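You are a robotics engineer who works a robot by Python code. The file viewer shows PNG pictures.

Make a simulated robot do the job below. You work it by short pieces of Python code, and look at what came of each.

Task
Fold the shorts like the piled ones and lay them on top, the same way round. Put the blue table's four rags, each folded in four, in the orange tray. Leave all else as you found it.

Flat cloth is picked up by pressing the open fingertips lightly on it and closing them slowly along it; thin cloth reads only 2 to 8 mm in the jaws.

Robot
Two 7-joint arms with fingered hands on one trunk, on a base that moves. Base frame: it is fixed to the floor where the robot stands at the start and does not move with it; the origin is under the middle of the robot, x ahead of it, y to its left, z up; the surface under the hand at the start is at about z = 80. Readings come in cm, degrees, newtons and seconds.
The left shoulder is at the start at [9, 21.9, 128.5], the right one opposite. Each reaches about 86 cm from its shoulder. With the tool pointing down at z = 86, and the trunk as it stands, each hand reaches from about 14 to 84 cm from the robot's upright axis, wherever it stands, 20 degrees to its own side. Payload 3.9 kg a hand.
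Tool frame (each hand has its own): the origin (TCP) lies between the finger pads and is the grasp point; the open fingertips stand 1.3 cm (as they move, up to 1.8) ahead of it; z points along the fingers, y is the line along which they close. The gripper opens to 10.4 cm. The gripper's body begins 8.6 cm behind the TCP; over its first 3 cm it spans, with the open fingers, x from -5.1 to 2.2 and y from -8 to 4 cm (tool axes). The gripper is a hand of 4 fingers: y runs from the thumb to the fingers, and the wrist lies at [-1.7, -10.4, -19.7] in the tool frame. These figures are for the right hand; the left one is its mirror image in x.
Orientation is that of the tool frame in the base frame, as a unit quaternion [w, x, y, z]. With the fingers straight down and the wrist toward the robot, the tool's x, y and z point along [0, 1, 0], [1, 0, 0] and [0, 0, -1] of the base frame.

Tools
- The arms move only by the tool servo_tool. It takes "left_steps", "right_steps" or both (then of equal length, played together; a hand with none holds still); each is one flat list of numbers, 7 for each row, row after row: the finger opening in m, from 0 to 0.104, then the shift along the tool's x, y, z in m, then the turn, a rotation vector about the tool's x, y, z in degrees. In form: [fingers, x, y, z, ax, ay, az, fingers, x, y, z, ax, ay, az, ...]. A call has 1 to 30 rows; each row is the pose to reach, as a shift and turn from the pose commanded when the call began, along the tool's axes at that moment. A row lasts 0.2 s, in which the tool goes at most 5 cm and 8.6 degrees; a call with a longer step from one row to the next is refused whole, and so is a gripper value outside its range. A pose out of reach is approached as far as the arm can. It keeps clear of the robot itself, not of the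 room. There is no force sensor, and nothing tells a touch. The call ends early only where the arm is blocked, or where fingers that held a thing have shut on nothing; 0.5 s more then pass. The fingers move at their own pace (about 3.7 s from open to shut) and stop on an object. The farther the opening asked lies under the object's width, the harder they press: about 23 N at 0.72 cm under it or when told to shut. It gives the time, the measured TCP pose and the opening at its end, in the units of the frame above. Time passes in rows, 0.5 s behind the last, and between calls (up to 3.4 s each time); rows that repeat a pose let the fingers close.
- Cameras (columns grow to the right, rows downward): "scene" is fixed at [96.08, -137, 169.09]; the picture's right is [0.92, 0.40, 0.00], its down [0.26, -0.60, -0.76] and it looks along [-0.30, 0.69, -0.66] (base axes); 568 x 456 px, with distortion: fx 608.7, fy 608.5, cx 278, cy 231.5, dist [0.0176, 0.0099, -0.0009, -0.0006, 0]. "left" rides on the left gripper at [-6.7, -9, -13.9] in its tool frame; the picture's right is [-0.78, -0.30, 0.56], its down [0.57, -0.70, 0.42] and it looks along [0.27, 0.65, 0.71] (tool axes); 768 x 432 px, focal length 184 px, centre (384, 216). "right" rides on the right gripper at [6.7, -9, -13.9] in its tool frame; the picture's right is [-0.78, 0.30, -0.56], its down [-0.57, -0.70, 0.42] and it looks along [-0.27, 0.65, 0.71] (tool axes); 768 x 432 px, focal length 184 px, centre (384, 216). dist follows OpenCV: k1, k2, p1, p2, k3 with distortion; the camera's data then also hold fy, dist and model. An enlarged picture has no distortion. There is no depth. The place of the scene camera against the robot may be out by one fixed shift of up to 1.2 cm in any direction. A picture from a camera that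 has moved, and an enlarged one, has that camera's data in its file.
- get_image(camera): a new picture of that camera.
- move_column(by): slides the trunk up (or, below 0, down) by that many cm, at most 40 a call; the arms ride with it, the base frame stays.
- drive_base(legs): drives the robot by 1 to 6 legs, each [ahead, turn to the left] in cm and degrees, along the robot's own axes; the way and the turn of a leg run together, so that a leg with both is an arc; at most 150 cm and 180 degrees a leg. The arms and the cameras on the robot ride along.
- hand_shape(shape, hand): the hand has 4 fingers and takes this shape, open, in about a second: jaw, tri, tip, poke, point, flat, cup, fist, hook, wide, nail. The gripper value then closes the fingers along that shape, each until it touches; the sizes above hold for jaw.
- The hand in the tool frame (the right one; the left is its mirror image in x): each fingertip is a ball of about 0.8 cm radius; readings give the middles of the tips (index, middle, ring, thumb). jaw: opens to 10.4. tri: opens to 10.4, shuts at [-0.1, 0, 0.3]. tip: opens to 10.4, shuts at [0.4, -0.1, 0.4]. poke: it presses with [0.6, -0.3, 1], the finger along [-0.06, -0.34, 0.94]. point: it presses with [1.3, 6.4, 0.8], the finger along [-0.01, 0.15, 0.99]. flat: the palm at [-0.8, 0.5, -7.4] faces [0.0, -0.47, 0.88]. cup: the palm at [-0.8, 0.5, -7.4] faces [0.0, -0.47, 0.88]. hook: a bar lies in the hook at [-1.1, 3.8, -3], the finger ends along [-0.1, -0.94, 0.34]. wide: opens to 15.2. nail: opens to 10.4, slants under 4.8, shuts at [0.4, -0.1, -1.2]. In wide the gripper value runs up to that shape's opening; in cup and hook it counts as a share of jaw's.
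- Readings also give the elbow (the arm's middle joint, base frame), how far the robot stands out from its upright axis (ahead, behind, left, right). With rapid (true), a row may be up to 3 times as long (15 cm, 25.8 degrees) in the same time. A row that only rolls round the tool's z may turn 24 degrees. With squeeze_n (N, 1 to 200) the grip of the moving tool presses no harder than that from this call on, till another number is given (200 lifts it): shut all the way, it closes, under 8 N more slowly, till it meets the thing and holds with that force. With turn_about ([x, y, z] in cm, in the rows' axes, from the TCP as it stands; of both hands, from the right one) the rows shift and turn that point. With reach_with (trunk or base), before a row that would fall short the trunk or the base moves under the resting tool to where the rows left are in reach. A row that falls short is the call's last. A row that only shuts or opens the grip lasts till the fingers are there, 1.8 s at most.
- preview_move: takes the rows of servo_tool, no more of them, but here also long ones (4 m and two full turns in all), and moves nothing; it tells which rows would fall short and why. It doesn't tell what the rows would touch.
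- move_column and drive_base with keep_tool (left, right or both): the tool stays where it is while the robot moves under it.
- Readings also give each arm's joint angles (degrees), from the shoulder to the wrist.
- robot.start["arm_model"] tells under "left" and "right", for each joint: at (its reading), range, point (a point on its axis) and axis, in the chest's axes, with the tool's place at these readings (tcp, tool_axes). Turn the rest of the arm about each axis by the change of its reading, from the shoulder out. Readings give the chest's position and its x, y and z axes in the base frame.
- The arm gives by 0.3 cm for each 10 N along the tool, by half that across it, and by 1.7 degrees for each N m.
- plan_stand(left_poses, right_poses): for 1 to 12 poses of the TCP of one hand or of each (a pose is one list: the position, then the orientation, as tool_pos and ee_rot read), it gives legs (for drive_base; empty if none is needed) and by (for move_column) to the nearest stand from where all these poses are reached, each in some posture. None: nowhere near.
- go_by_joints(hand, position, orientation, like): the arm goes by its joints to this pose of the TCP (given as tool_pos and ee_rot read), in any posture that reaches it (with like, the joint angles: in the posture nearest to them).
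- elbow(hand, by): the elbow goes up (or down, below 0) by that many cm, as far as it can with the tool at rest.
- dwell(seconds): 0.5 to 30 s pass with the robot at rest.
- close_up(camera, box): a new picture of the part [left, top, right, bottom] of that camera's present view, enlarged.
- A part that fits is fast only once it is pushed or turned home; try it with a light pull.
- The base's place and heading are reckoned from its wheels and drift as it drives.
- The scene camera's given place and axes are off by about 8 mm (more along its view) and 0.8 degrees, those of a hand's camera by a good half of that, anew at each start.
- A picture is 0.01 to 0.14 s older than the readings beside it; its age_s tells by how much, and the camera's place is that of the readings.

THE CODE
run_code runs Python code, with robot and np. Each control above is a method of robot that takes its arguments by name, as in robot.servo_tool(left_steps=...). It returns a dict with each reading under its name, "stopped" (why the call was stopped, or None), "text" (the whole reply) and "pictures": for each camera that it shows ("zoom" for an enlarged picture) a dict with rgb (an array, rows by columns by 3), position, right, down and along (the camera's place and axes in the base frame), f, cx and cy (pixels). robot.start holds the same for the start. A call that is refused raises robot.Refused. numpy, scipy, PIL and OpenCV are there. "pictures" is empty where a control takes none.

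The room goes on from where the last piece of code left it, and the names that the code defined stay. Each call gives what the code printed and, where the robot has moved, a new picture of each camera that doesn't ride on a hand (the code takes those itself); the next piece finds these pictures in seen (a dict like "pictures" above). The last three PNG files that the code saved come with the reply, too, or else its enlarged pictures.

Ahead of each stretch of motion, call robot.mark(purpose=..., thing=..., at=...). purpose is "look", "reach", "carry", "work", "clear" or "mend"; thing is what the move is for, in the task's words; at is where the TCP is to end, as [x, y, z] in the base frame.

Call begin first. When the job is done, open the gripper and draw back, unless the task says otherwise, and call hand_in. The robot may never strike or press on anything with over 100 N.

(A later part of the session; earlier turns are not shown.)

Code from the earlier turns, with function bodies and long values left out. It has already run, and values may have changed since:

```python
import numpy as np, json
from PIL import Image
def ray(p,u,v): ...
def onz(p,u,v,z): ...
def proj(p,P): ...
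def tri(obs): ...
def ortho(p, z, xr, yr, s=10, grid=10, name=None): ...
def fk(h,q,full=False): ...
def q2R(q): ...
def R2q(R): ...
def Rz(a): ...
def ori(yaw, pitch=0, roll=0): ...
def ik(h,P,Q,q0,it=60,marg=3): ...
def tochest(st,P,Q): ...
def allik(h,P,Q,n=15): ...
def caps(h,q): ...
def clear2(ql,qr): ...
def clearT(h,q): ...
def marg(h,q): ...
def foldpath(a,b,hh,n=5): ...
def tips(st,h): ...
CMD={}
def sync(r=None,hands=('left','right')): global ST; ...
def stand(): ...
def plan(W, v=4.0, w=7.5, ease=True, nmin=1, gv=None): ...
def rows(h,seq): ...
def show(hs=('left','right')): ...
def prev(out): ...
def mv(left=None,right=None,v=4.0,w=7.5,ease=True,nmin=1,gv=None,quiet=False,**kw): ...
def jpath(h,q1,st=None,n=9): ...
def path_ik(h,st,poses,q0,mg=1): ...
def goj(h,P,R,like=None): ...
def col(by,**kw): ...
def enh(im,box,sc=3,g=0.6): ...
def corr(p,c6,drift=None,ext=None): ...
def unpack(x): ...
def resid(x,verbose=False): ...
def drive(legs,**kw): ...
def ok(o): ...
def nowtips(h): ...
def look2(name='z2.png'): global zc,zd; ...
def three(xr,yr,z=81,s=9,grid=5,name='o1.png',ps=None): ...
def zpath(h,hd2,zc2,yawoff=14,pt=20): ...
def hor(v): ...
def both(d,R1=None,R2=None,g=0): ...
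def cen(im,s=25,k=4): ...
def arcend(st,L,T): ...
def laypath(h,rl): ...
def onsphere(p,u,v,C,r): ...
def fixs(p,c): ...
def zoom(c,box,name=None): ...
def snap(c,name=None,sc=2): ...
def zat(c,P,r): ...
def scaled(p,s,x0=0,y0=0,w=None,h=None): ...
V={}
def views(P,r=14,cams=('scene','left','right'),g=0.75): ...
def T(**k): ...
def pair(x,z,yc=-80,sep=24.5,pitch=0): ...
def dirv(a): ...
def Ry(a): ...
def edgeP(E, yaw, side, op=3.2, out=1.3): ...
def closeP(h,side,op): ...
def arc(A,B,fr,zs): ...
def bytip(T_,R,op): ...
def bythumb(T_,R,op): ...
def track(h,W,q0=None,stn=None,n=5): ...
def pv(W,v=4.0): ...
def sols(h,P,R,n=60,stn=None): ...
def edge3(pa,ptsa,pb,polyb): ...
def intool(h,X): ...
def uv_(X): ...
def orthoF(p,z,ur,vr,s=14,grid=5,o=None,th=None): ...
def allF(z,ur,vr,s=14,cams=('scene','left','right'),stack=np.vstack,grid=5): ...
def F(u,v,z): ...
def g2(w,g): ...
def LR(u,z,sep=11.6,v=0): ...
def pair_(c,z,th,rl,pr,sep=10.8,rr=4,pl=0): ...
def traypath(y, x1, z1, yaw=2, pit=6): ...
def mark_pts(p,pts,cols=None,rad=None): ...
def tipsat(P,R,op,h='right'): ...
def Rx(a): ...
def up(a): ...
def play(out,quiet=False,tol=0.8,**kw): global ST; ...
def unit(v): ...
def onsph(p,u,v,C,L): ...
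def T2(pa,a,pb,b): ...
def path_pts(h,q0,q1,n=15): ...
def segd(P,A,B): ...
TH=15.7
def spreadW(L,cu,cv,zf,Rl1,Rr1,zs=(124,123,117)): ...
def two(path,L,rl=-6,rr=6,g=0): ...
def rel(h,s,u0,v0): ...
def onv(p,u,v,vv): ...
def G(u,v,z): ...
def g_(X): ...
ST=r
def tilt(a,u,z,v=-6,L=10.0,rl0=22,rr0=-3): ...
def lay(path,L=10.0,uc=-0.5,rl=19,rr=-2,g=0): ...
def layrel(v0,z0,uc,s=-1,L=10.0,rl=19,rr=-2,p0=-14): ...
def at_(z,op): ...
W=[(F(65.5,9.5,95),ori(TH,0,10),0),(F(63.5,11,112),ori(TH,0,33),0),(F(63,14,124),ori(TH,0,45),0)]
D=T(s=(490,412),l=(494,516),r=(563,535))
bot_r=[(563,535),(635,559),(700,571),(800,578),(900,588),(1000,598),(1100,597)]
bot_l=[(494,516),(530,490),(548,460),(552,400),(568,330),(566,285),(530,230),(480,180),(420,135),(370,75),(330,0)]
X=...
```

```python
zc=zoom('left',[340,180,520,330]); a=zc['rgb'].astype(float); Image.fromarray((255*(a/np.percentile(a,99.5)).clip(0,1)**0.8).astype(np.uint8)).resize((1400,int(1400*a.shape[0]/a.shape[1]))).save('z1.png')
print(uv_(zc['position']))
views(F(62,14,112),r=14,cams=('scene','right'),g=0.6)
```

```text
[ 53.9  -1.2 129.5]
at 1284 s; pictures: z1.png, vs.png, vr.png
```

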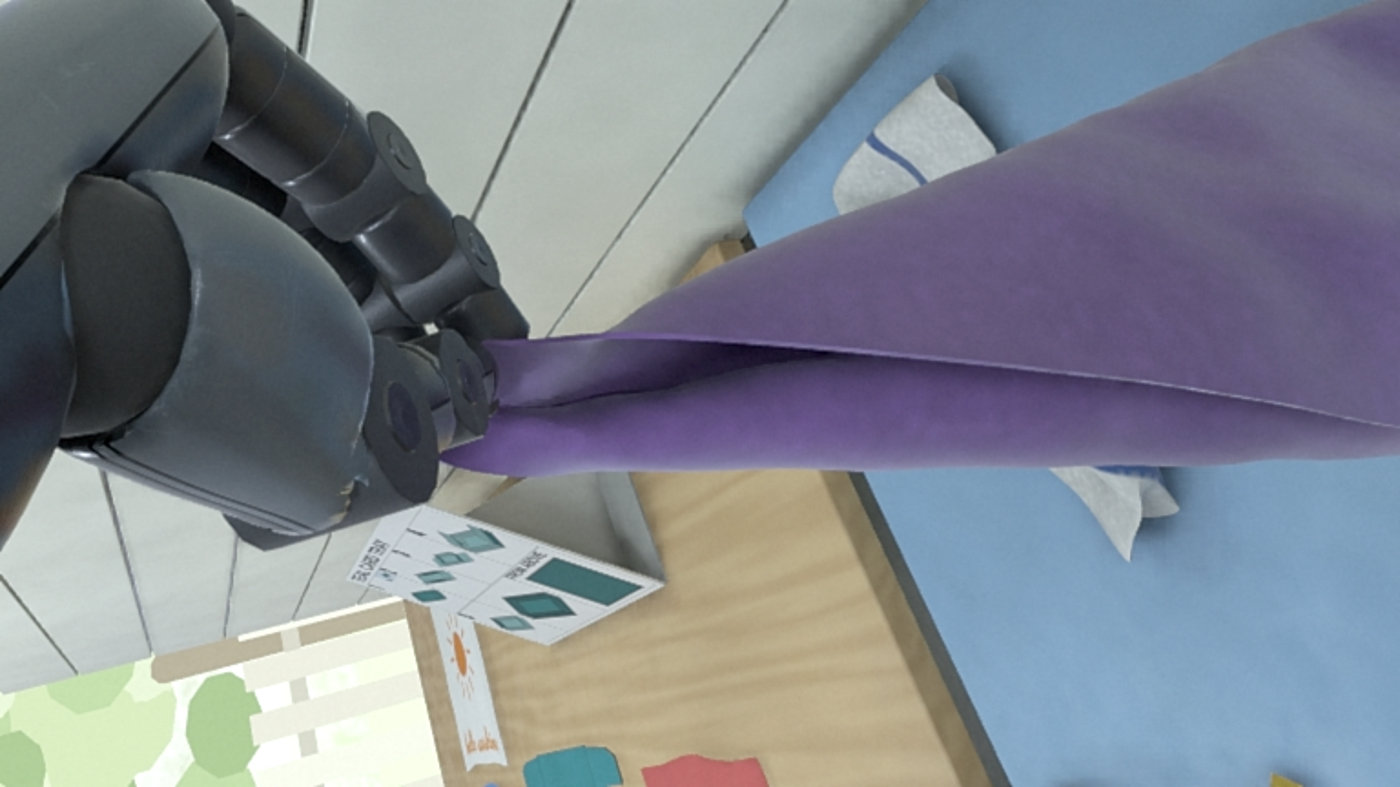

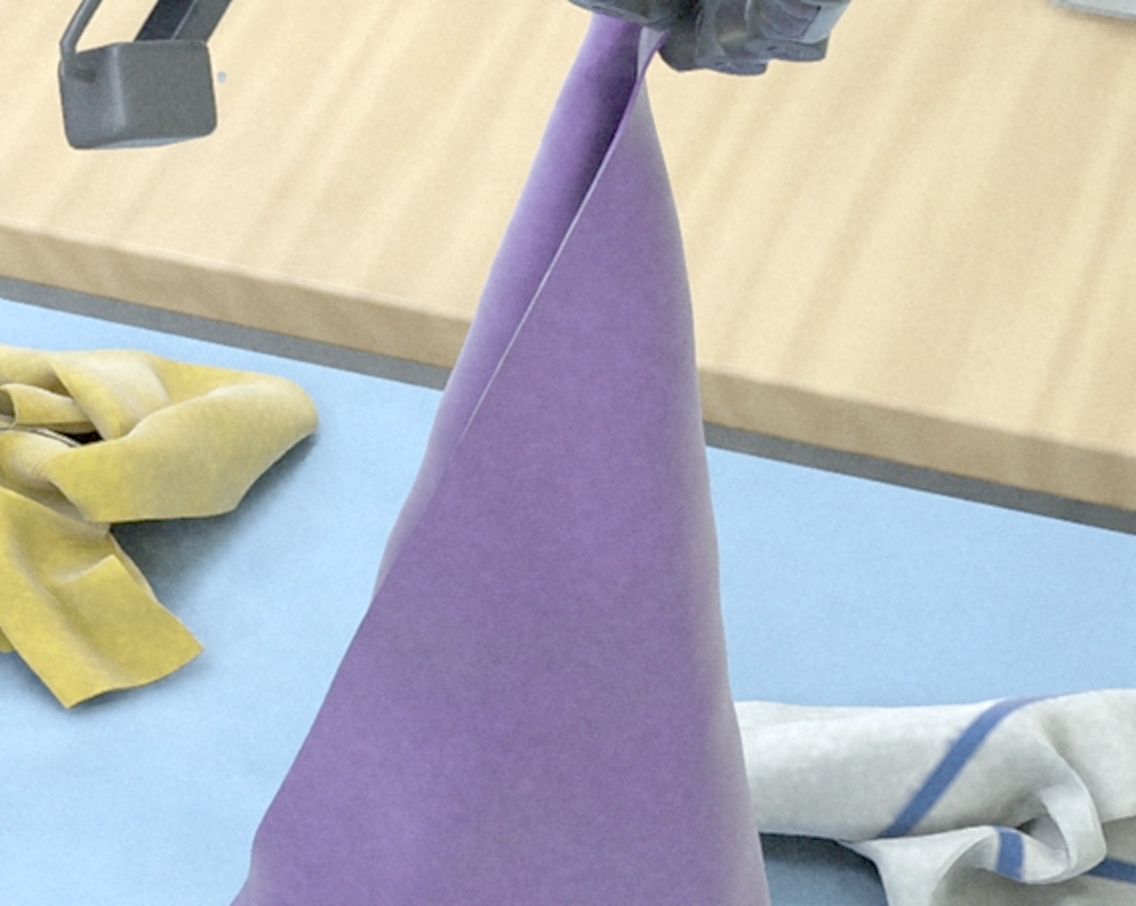

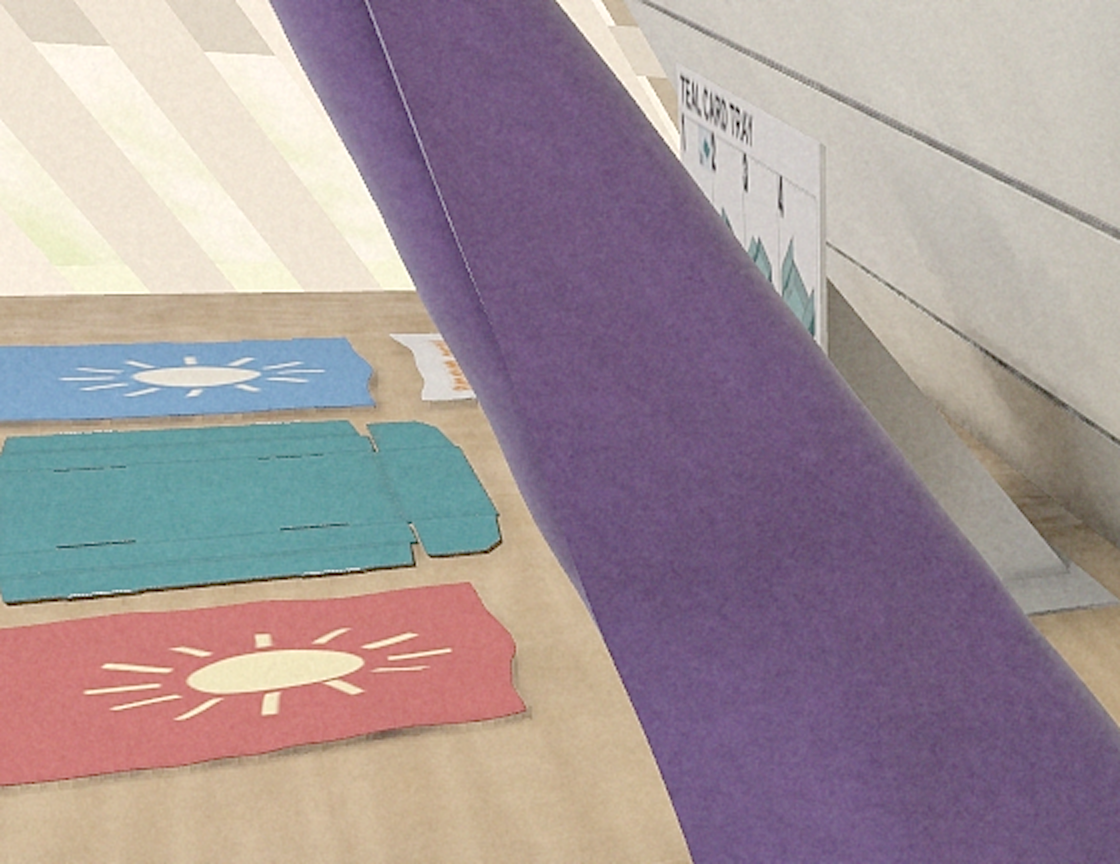

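```python
for (u,v) in [(56,12),(52,8),(52,16),(58,4)]:
    print(u,v)
    P0=CMD['left'][0]; P1=F(u,v,124)
    track('left',[(P0+(P1-P0)*min(1,k/4),ori(TH-27*k,0,45),0) for k in range(1,8)])
```

```text
56 12
left [ 78. -56. 124.] [113  65 -90 116  62 -83  36] 0.0
left [ 76. -57. 124.] [101  79 -77 127  63 -63  13] 0.0
left [ 74. -58. 124.] [ 91  89 -64 129  88 -46 -24] 0.0
left [ 73. -59. 124.] [ 75  86 -43 118 123 -53 -71] 0.0
left [ 73. -59. 124.] [ 61  61 -17  99 125 -86 -93] 0.0
left [ 73. -59. 124.] [  73   52  -24   77  134 -110 -114] 0.0
left [ 73. -59. 124.] [ 103   57  -77   64  161 -112 -151] 3.3
52 8
left [ 77. -58. 124.] [115  64 -90 118  62 -84  37] 0.0
left [ 75. -60. 124.] [103  78 -77 130  63 -66  17] 0.0
left [ 72. -62. 124.] [ 92  88 -64 134  83 -48 -15] 0.0
left [ 70. -64. 124.] [ 78  88 -45 128 119 -48 -60] 0.0
left [ 70. -64. 124.] [ 60  63 -18 110 125 -80 -86] 0.0
left [ 70. -64. 124.] [  68   50  -19   90  134 -104 -105] 0.0
left [ 70. -64. 124.] [  99   56  -68   70  161 -112 -143] 1.2
52 16
left [ 76. -56. 124.] [113  68 -90 119  62 -83  36] 0.0
left [ 73. -56. 124.] [100  85 -76 132  65 -63  12] 0.0
left [ 71. -56. 124.] [ 90  98 -62 134  94 -44 -28] 0.0
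left [ 68. -56. 124.] [ 76 101 -45 124 138 -51 -80] 0.0
left [ 68. -56. 124.] [ 52  70 -10 106 133 -86 -94] 0.0
left [ 68. -56. 124.] [  65   59  -17   86  139 -110 -111] 0.0
left [ 68. -56. 124.] [  99   68  -72   77  161 -112 -149] 3.1
58 4
left [ 79. -58. 124.] [114  61 -91 113  62 -83  37] 0.0
left [ 78. -61. 124.] [104  71 -79 123  62 -66  16] 0.0
left [ 77. -64. 124.] [ 94  77 -67 124  78 -49 -15] 0.0
left [ 77. -66. 124.] [ 82  72 -50 115 109 -51 -59] 0.0
left [ 77. -66. 124.] [ 70  53 -27  96 119 -80 -89] 0.0
left [ 77. -66. 124.] [  78   41  -27   71  128 -105 -112] 0.0
left [ 77. -66. 124.] [ 108   46  -79   53  161 -112 -151] 3.5
at 1284 s; pictures: none, as the robot has not moved
```

```python
P0=CMD['left'][0]; P1=F(48,7,124)
WL=[(P0+(P1-P0)*min(1,k/5),ori(TH-25.5*k,0,45),0) for k in range(1,7)]
track('left',WL)
for yaw in (45,55,65,75):
    R=ori(yaw,0,70); Pq=F(55.5,9.5,96.5)
    track('right',[(Pq-9*R[:,2],R,3.2),(Pq,R,3.2)])
```

```text
left [ 77. -58. 124.] [116  64 -91 117  63 -85  39] 0.0
left [ 74. -60. 124.] [105  77 -79 131  62 -69  20] 0.0
left [ 72. -62. 124.] [ 93  88 -65 136  78 -50  -8] 0.0
left [ 69. -64. 124.] [ 82  92 -48 133 113 -45 -50] 0.0
left [ 67. -66. 124.] [ 58  74 -18 123 127 -67 -76] 0.0
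left [ 67. -66. 124.] [ 59  53 -12 107 131 -94 -93] 0.0
right [ 79. -68. 100.] [ 42  38 -35  86 114 -51  16] 0.0
right [ 73. -62.  96.] [ 34  26 -33  92  94 -48  24] 0.0
right [ 80. -67. 100.] [ 49  29 -31  68 116 -67   6] 0.0
right [ 73. -62.  96.] [ 38  20 -28  81  99 -62  14] 0.0
right [ 81. -65. 100.] [ 63  18 -29  40 116 -83  -7] 0.0
right [ 73. -62.  96.] [ 46  16 -27  67 105 -74   4] 0.0
right [ 81. -64. 100.] [ 65   8  -7  33  93 -96 -10] 3.0
right [ 73. -62.  96.] [ 55   7 -19  48 100 -89  -5] 1.9
at 1284 s; pictures: none, as the robot has not moved
```

```python
robot.mark(purpose='work',thing='purple rag: turn its free corner toward the right hand',at=P1.tolist())
mv(left=WL); show(['left'])
views(F(52,8,98),r=16,cams=('scene','right','left'),g=0.65)
```

```text
left [66.61, -66.28, 124.03] err [ 0.09 -0.11  0.03] rot 0.1 gap 0.04 q [85, 77, -50, 104, 155, -78, -113] tipz [123.38 124.54 126.17 124.33]
left [66.61, -66.28, 124.03] err [ 0.09 -0.11  0.03] rot 0.1 gap 0.04 q [85, 77, -50, 104, 155, -78, -113] tipz [123.38 124.54 126.17 124.33]
at 1291 s; pictures: scene, vs.png, vr.png, vl.png
```

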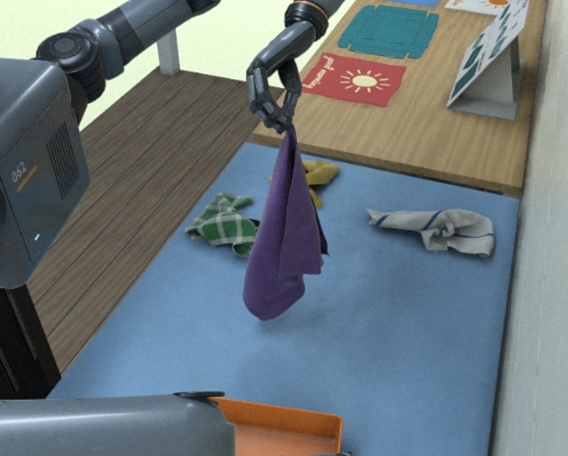

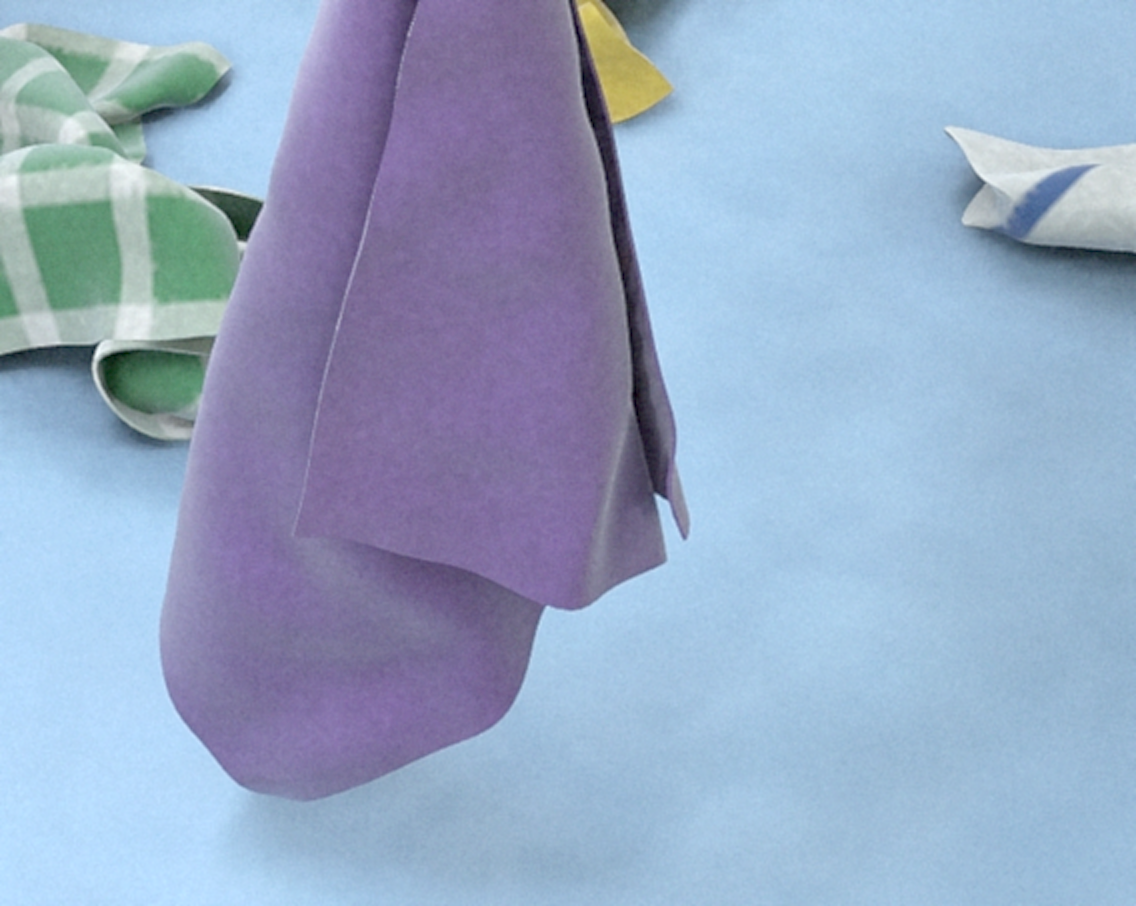

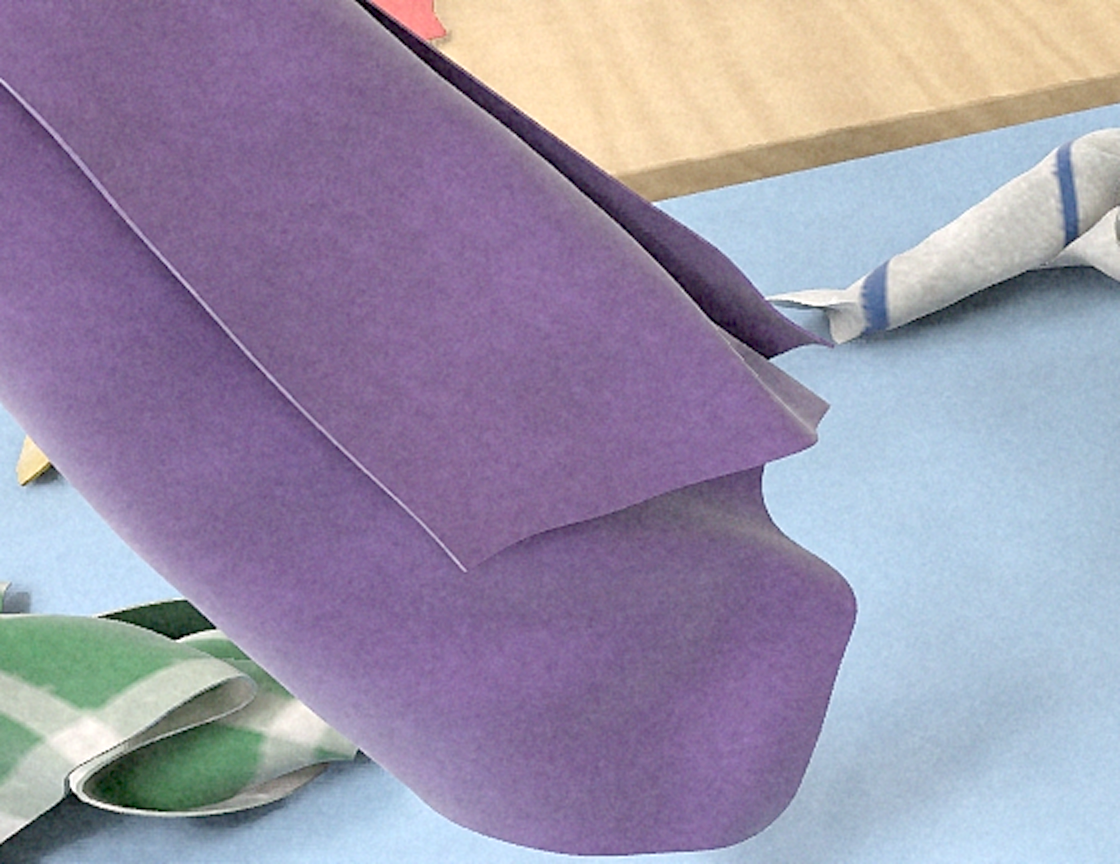

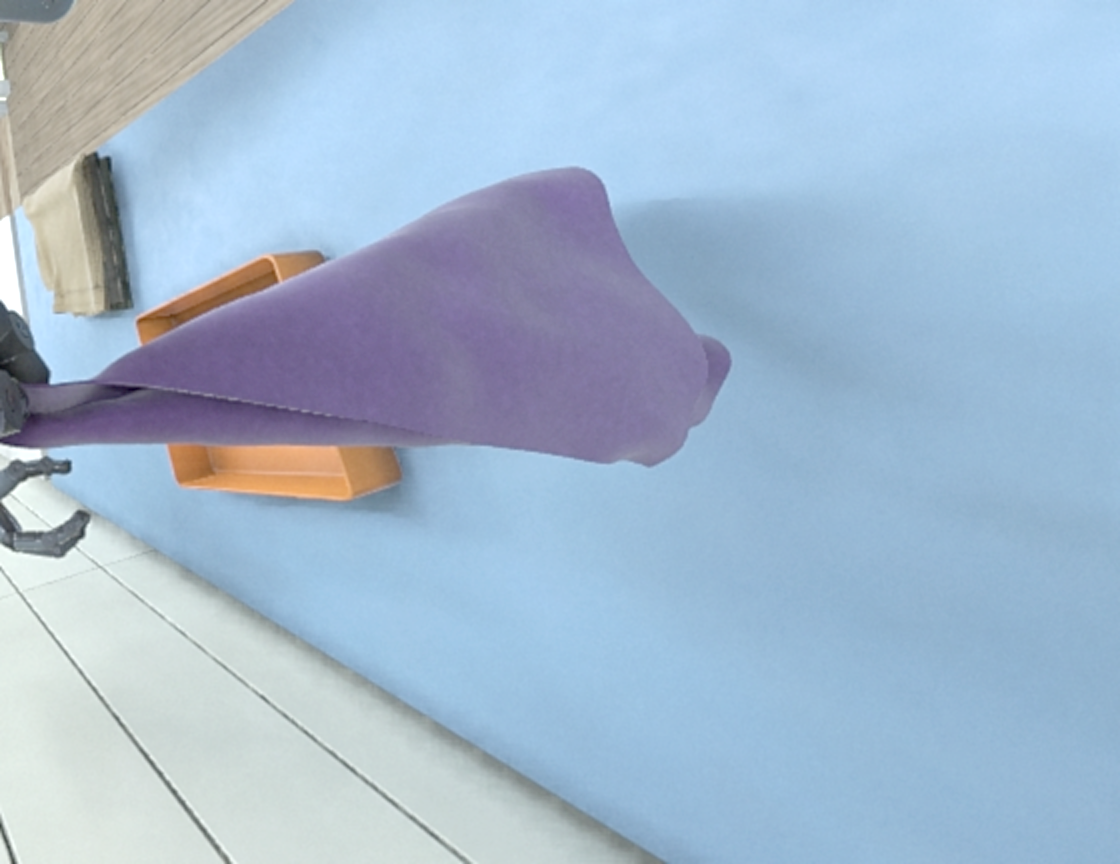

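```python
D=T(s=(686,540),r=(836,346),l=(650,466)); print('D',uv_(D))
print('B',uv_(T(s=(294,535),r=(466,571))))
print('lobe',uv_(T(s=(666,562),r=(830,407))), uv_(T(s=(578,609),r=(816,442))))
zc=zoom('left',[350,205,440,285]); a=zc['rgb'].astype(float); Image.fromarray((255*(a/np.percentile(a,99.5)).clip(0,1)**0.8).astype(np.uint8)).save('z1.png')
views(D+up(2),r=6,cams=('scene','right'),g=0.6)
```

```text
[ 74.7 -63.4  95.6] [1.41 1.62 0.6 ]
D [56.6  7.4 95.6]
[ 66.5 -71.6  98.1] [1.05 1.05]
B [46.5  1.8 98.1]
[ 74.9 -68.3  97.8] [0.38 0.38]
[ 74.3 -72.5  99.4] [0.69 0.69]
lobe [55.5  2.7 97.8] [53.8 -1.2 99.4]
at 1295 s; pictures: z1.png, vs.png, vr.png
```

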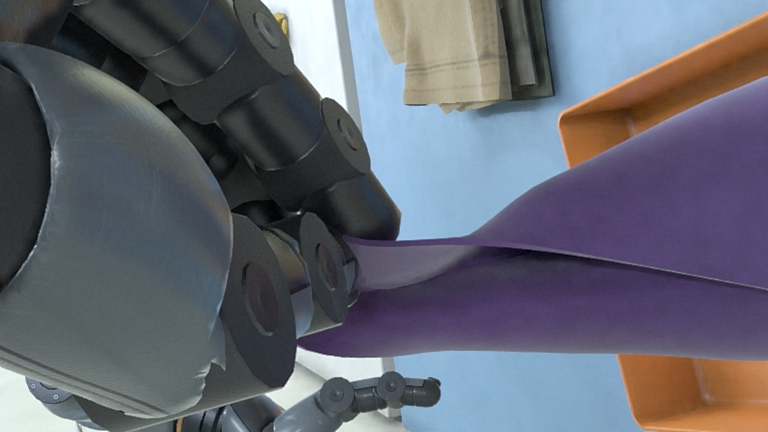

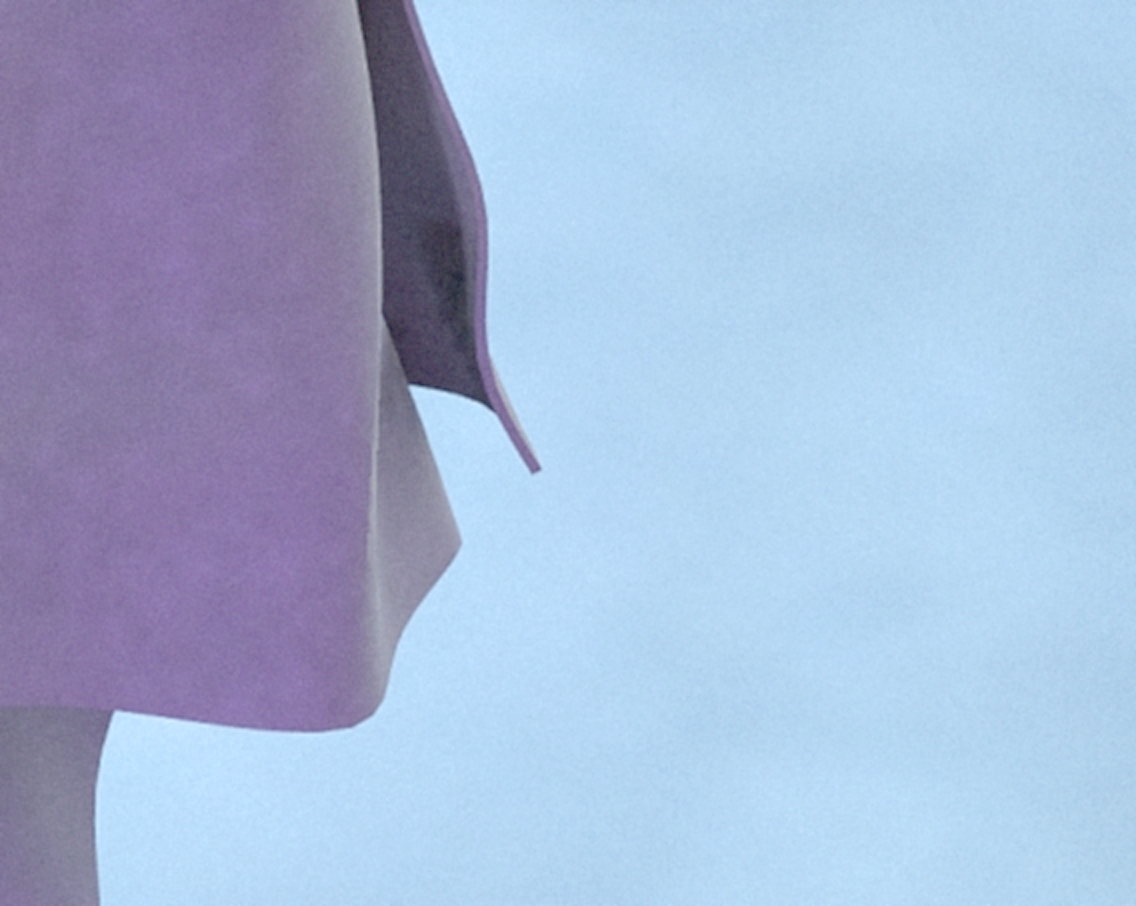

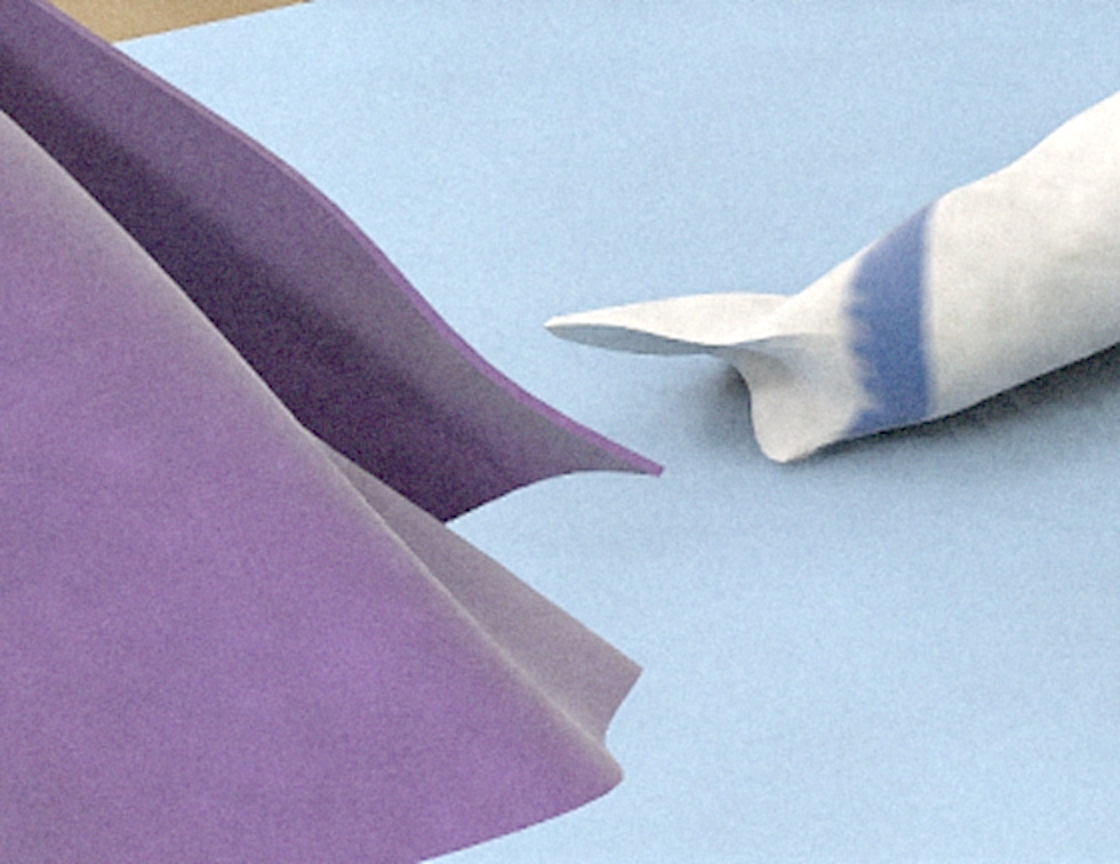

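```python
views(F(55.5,7,97.5),r=7,g=0.65)
```

```text
at 1295 s; pictures: vs.png, vl.png, vr.png
```

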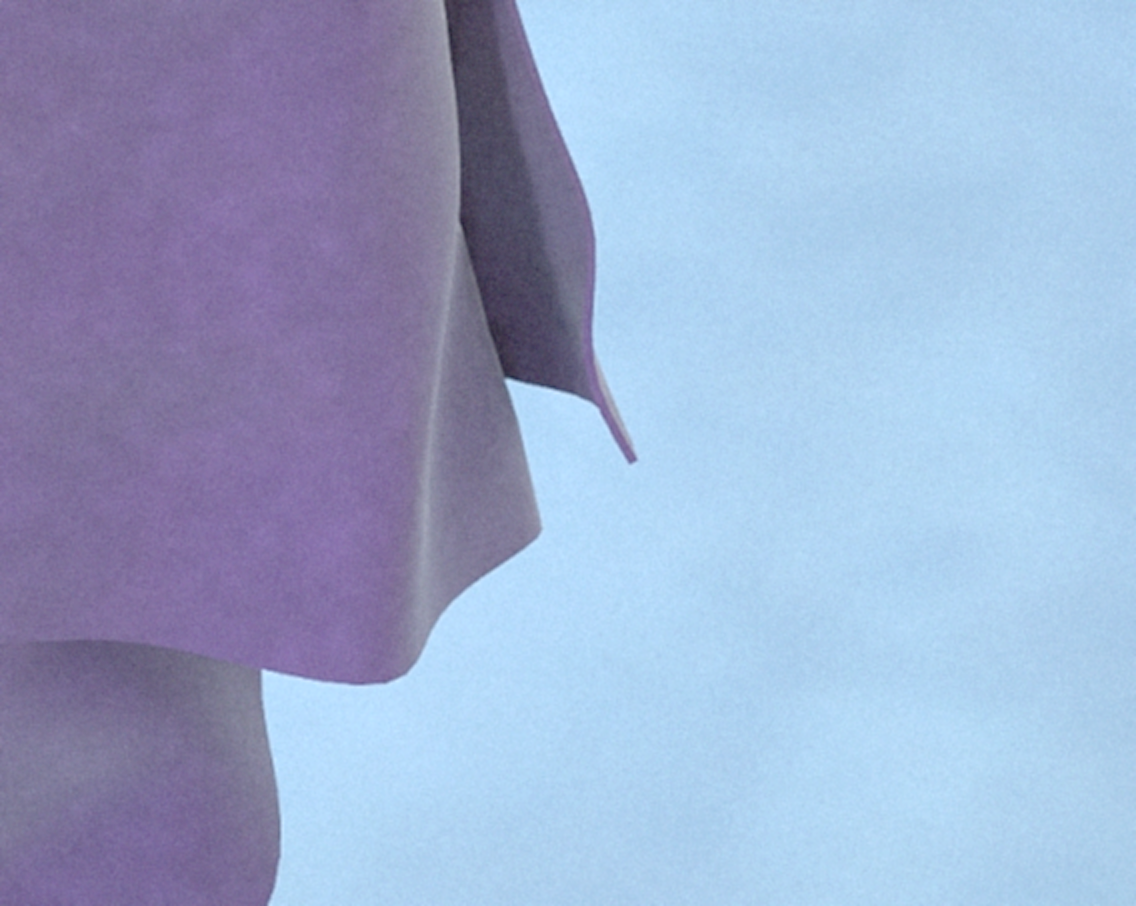

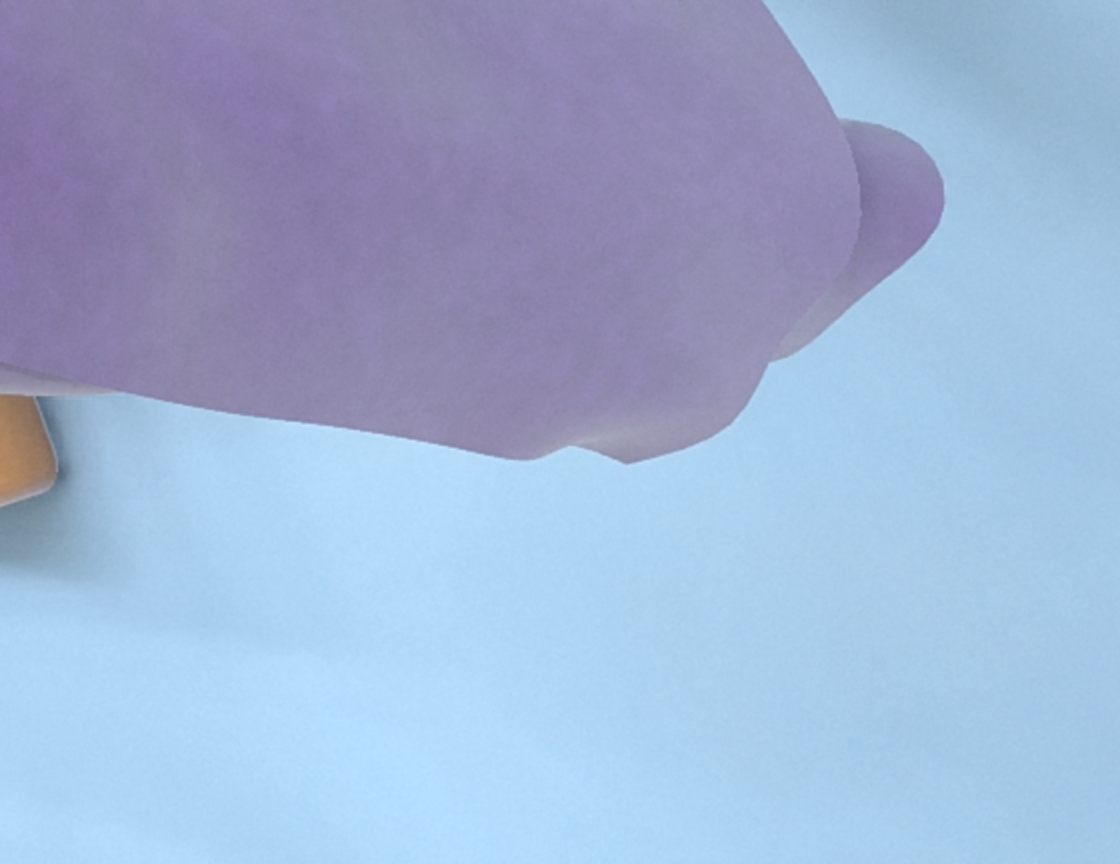

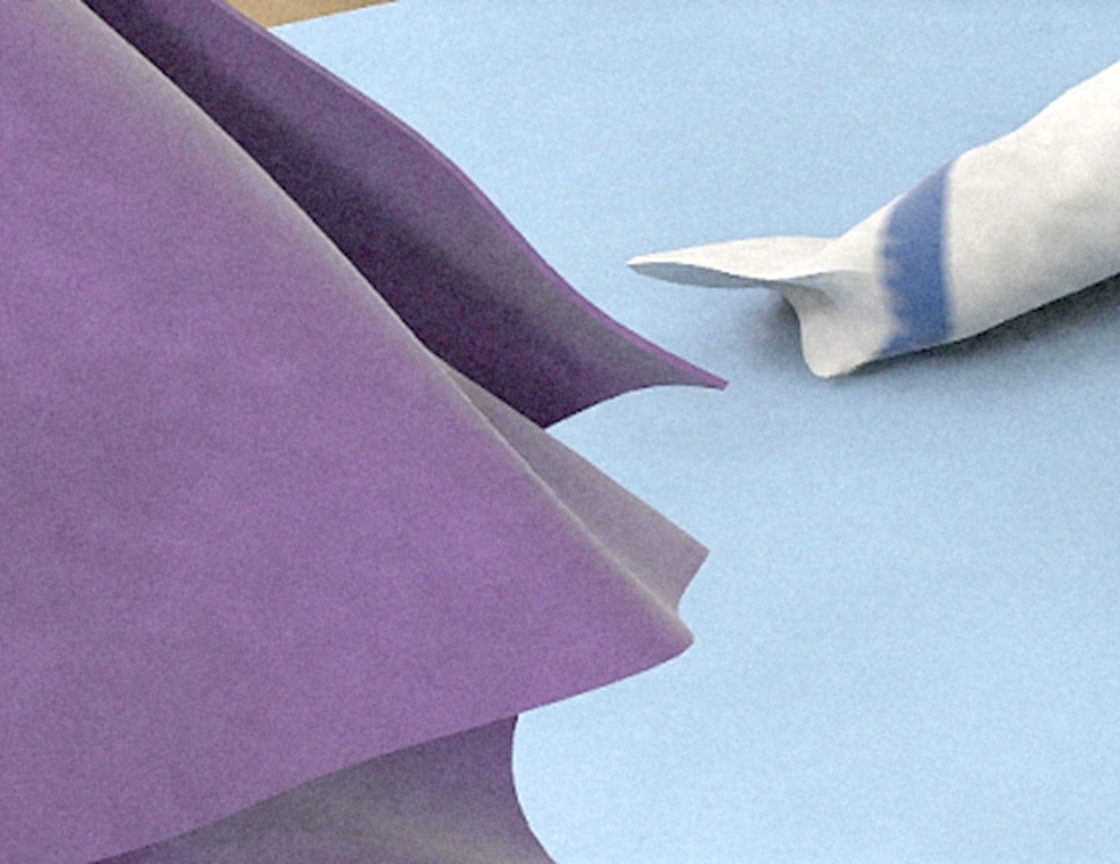

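```python
D=T(s=(632,462),l=(627,464),r=(727,385)); print('D',uv_(D)); print(uv_(T(s=(632,462),l=(627,464))),uv_(T(s=(632,462),r=(727,385))),uv_(T(l=(627,464),r=(727,385))))
top_l=[(627,464),(572,446),(520,460),(400,437),(240,414),(120,392),(0,363)]
bot_l=[(627,464),(690,447),(735,420),(768,362),(820,295),(858,235),(855,160),(820,85),(765,0)]
for X,e in edge3(V['s'],[(600,380),(590,340),(594,240),(570,160),(540,75),(515,0)],V['l'],top_l): print('top',uv_(X),round(e,2))
for X,e in edge3(V['s'],[(600,406),(560,390),(507,377)],V['l'],bot_l): print('bot',uv_(X),round(e,2))
print('lobe',uv_(T(s=(541,530),r=(709,551))),uv_(T(s=(405,678),r=(693,642))))
print(uv_(V['r']['position']),uv_(V['l']['position']))
```

```text
[ 74.7 -63.6  97.1] [0.26 0.25 0.49]
D [56.6  7.3 97.1]
[ 74.4 -63.6  97. ] [0.01 0.01]
[ 75.  -64.5  97.7] [0.32 0.32]
[ 74.8 -63.6  97. ] [0.36 0.36]
[56.3  7.3 97. ] [56.6  6.4 97.7] [56.7  7.2 97. ]
top [55.9  7.  98.6] 0.0
top [55.7  7.5 98.7] 0.0
top [55.7  8.4 99.5] 0.0
top [ 55.4   7.9 101.1] 0.0
top [ 55.    8.  102.3] 0.0
top [ 54.6   8.1 103.3] 0.0
bot [55.9  8.5 96.8] 0.0
bot [55.4  9.  96.6] 0.01
bot [54.7  9.4 96.3] 0.0
[ 73.7 -63.6  95.4] [0.33 0.33]
[ 73.5 -67.8  96.6] [0.32 0.32]
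lobe [55.6  7.5 95.4] [54.3  3.6 96.6]
[ 48.2 -39.4 120.6] [ 49.4  24.3 129.5]
at 1295 s; pictures: none, as the robot has not moved
```

```python
for px in [(461,220),(485,300),(507,377)]: print([onv(V['s'],*px,vv) for vv in (5,7)])
Rq=ori(52,0,70)
W=[bythumb(F(60,-10,103),ori(44,0,55),2.8),bythumb(F(56.3,2.8,100.2),Rq,2.8)]
track('right',W+[bythumb(F(54.5,8.7,98.3),Rq,2.8)])
```

```text
[array([ 54.3,   5. , 102.7]), array([ 54.2,   7. , 100.9])]
[array([ 54.6,   5. , 101.5]), array([54.5,  7. , 99.7])]
[array([ 54.9,   5. , 100.4]), array([54.8,  7. , 98.5])]
right [ 84. -78. 103.] [ 46  53 -34  88 114 -58  14] 0.0
right [ 77. -66. 100.] [ 40  28 -25  83 105 -64  16] 0.0
right [ 74. -61.  98.] [ 38  20 -27  84  96 -61  19] 0.0
at 1295 s; pictures: none, as the robot has not moved
```

```python
robot.mark(purpose='reach',thing='purple rag: second corner',at=bythumb(F(54.6,8.7,98.3),Rq,2.8)[0].tolist())
mv(right=W); show()
views(F(55.5,7,98),r=7,g=0.65)
for c in 'sr':
    Image.fromarray(mark_pts(V[c],[tips(ST,'right')[3],F(54.9,7,98.8),F(54.5,8.7,98.3)],cols=[(0,255,0),(255,255,0),(255,0,0)],rad=[0.8]*3)).save(f'v{c}.png')
```

```text
right [76.89, -66.62, 100.2] err [-0.33 -0.21 -0.1 ] rot 0.7 gap 2.8 q [56, 44, -54, 80, 138, -49, 2] tipz [101.    99.04  97.22 100.1 ]
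left [66.58, -66.27, 124.01] err [ 0.06 -0.1   0.01] rot 0.1 gap 0.04 q [84, 77, -50, 105, 155, -78, -113] tipz [123.36 124.52 126.15 124.31]
right [76.89, -66.62, 100.2] err [-0.33 -0.21 -0.1 ] rot 0.7 gap 2.8 q [56, 44, -54, 80, 138, -49, 2] tipz [101.    99.04  97.22 100.1 ]
at 1298 s; pictures: scene, vl.png, vs.png, vr.png
```

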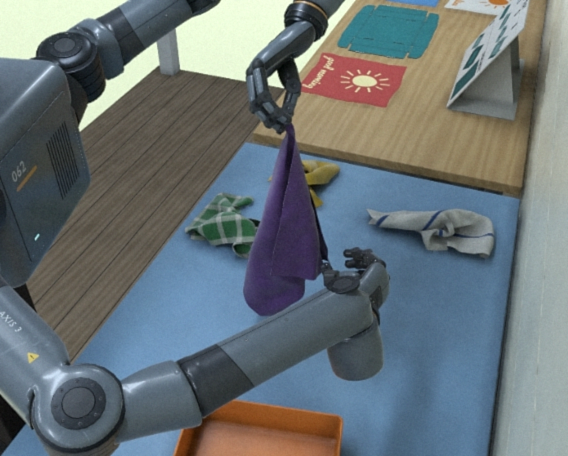

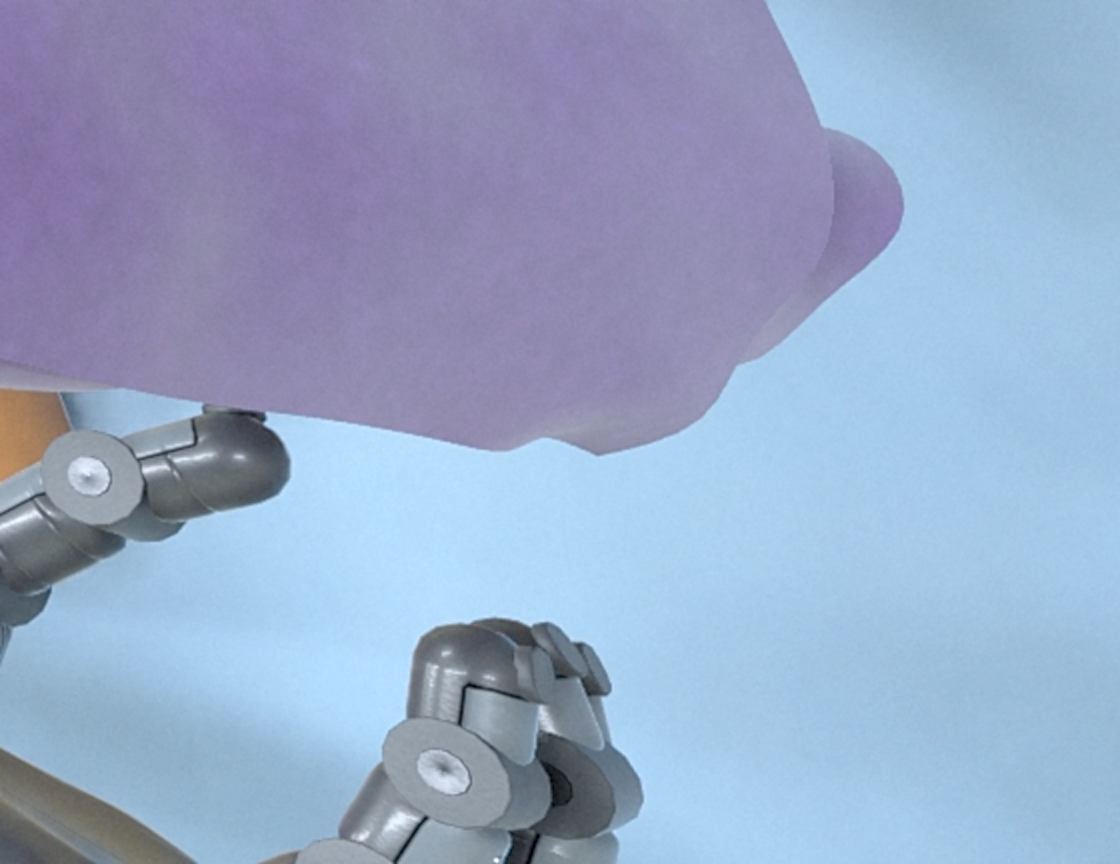

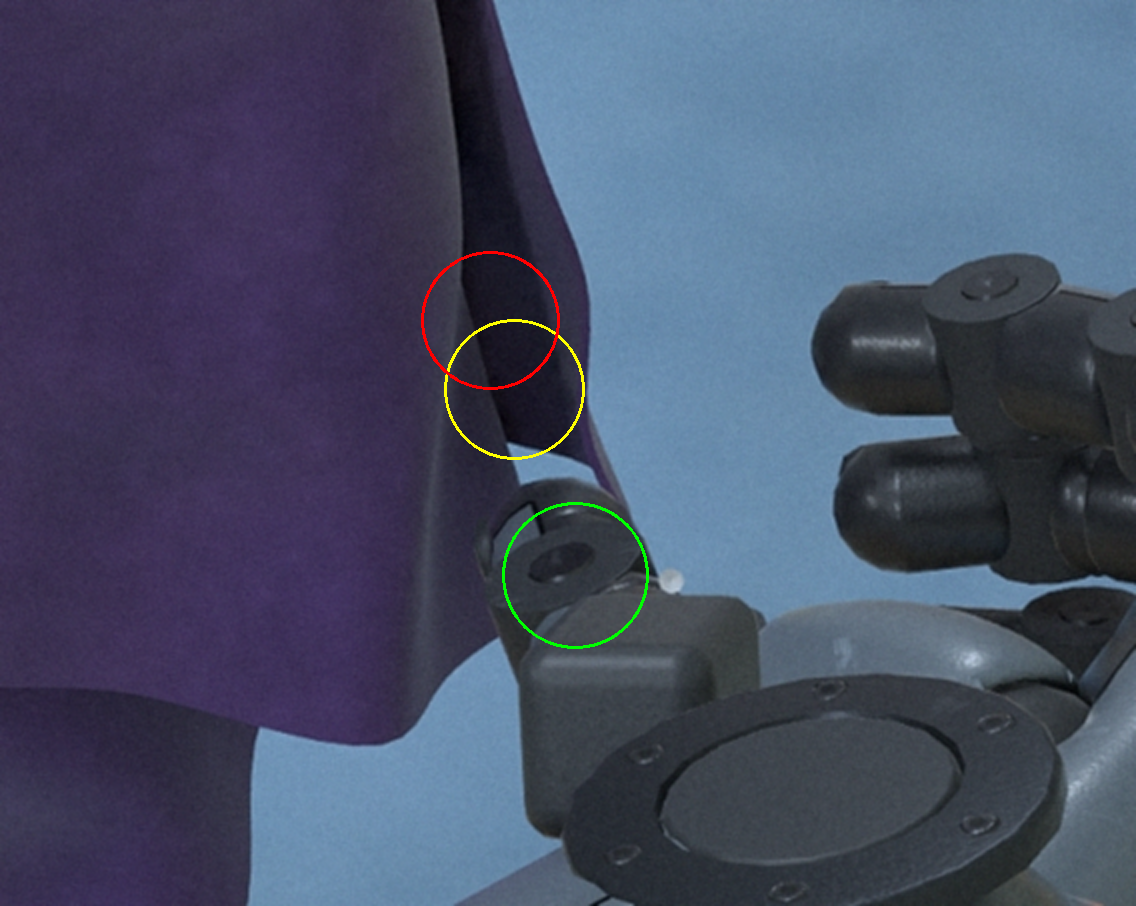

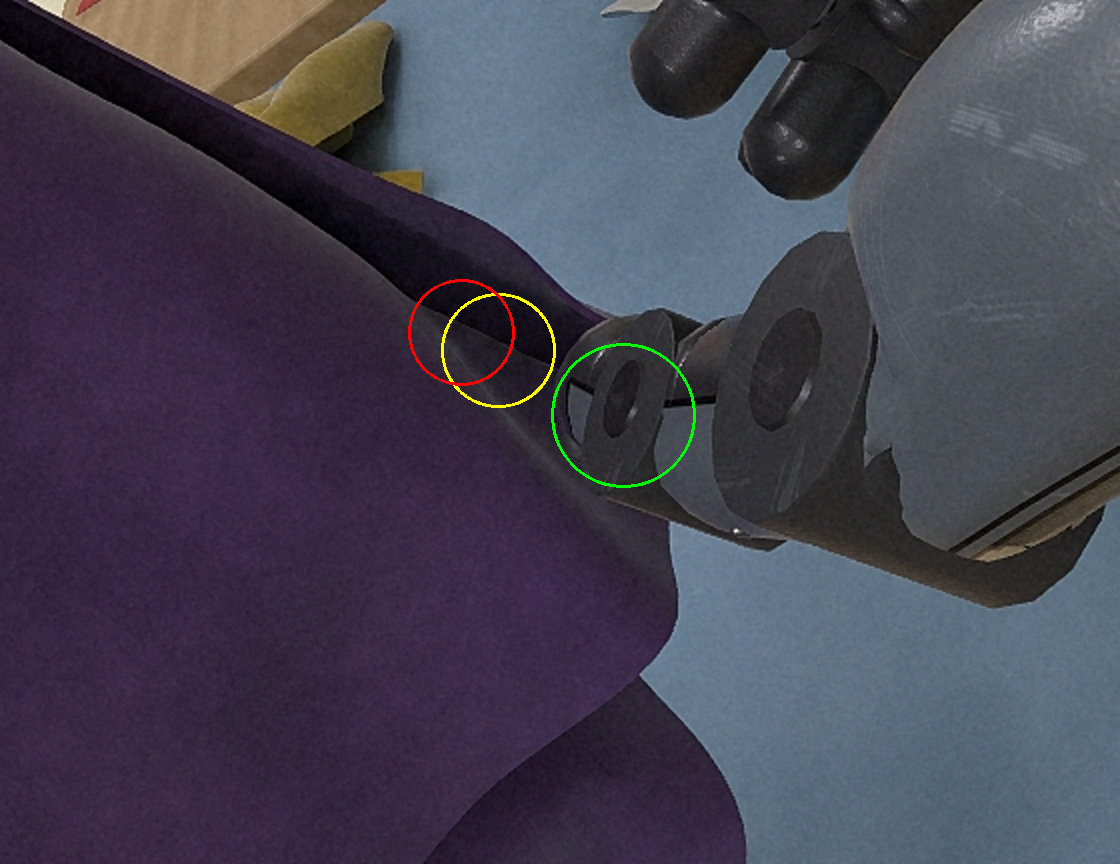

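```python
W=[bythumb(F(55.7,5.3,99.5),Rq,2.8),bythumb(F(55.4,7.0,99.0),Rq,2.8),bythumb(F(54.9,8.6,98.6),Rq,2.8)]
mv(right=W,v=1.2); show(['right'])
views(F(55.5,8,98),r=6,g=0.6)
```

```text
right [73.98, -61.47, 98.63] err [-0.32 -0.27 -0.07] rot 0.5 gap 2.8 q [57, 39, -57, 81, 134, -42, 5] tipz [99.44 97.47 95.65 98.53]
right [73.98, -61.47, 98.63] err [-0.32 -0.27 -0.07] rot 0.5 gap 2.8 q [57, 39, -57, 81, 134, -42, 5] tipz [99.44 97.47 95.65 98.53]
at 1302 s; pictures: scene, vs.png, vl.png, vr.png
```

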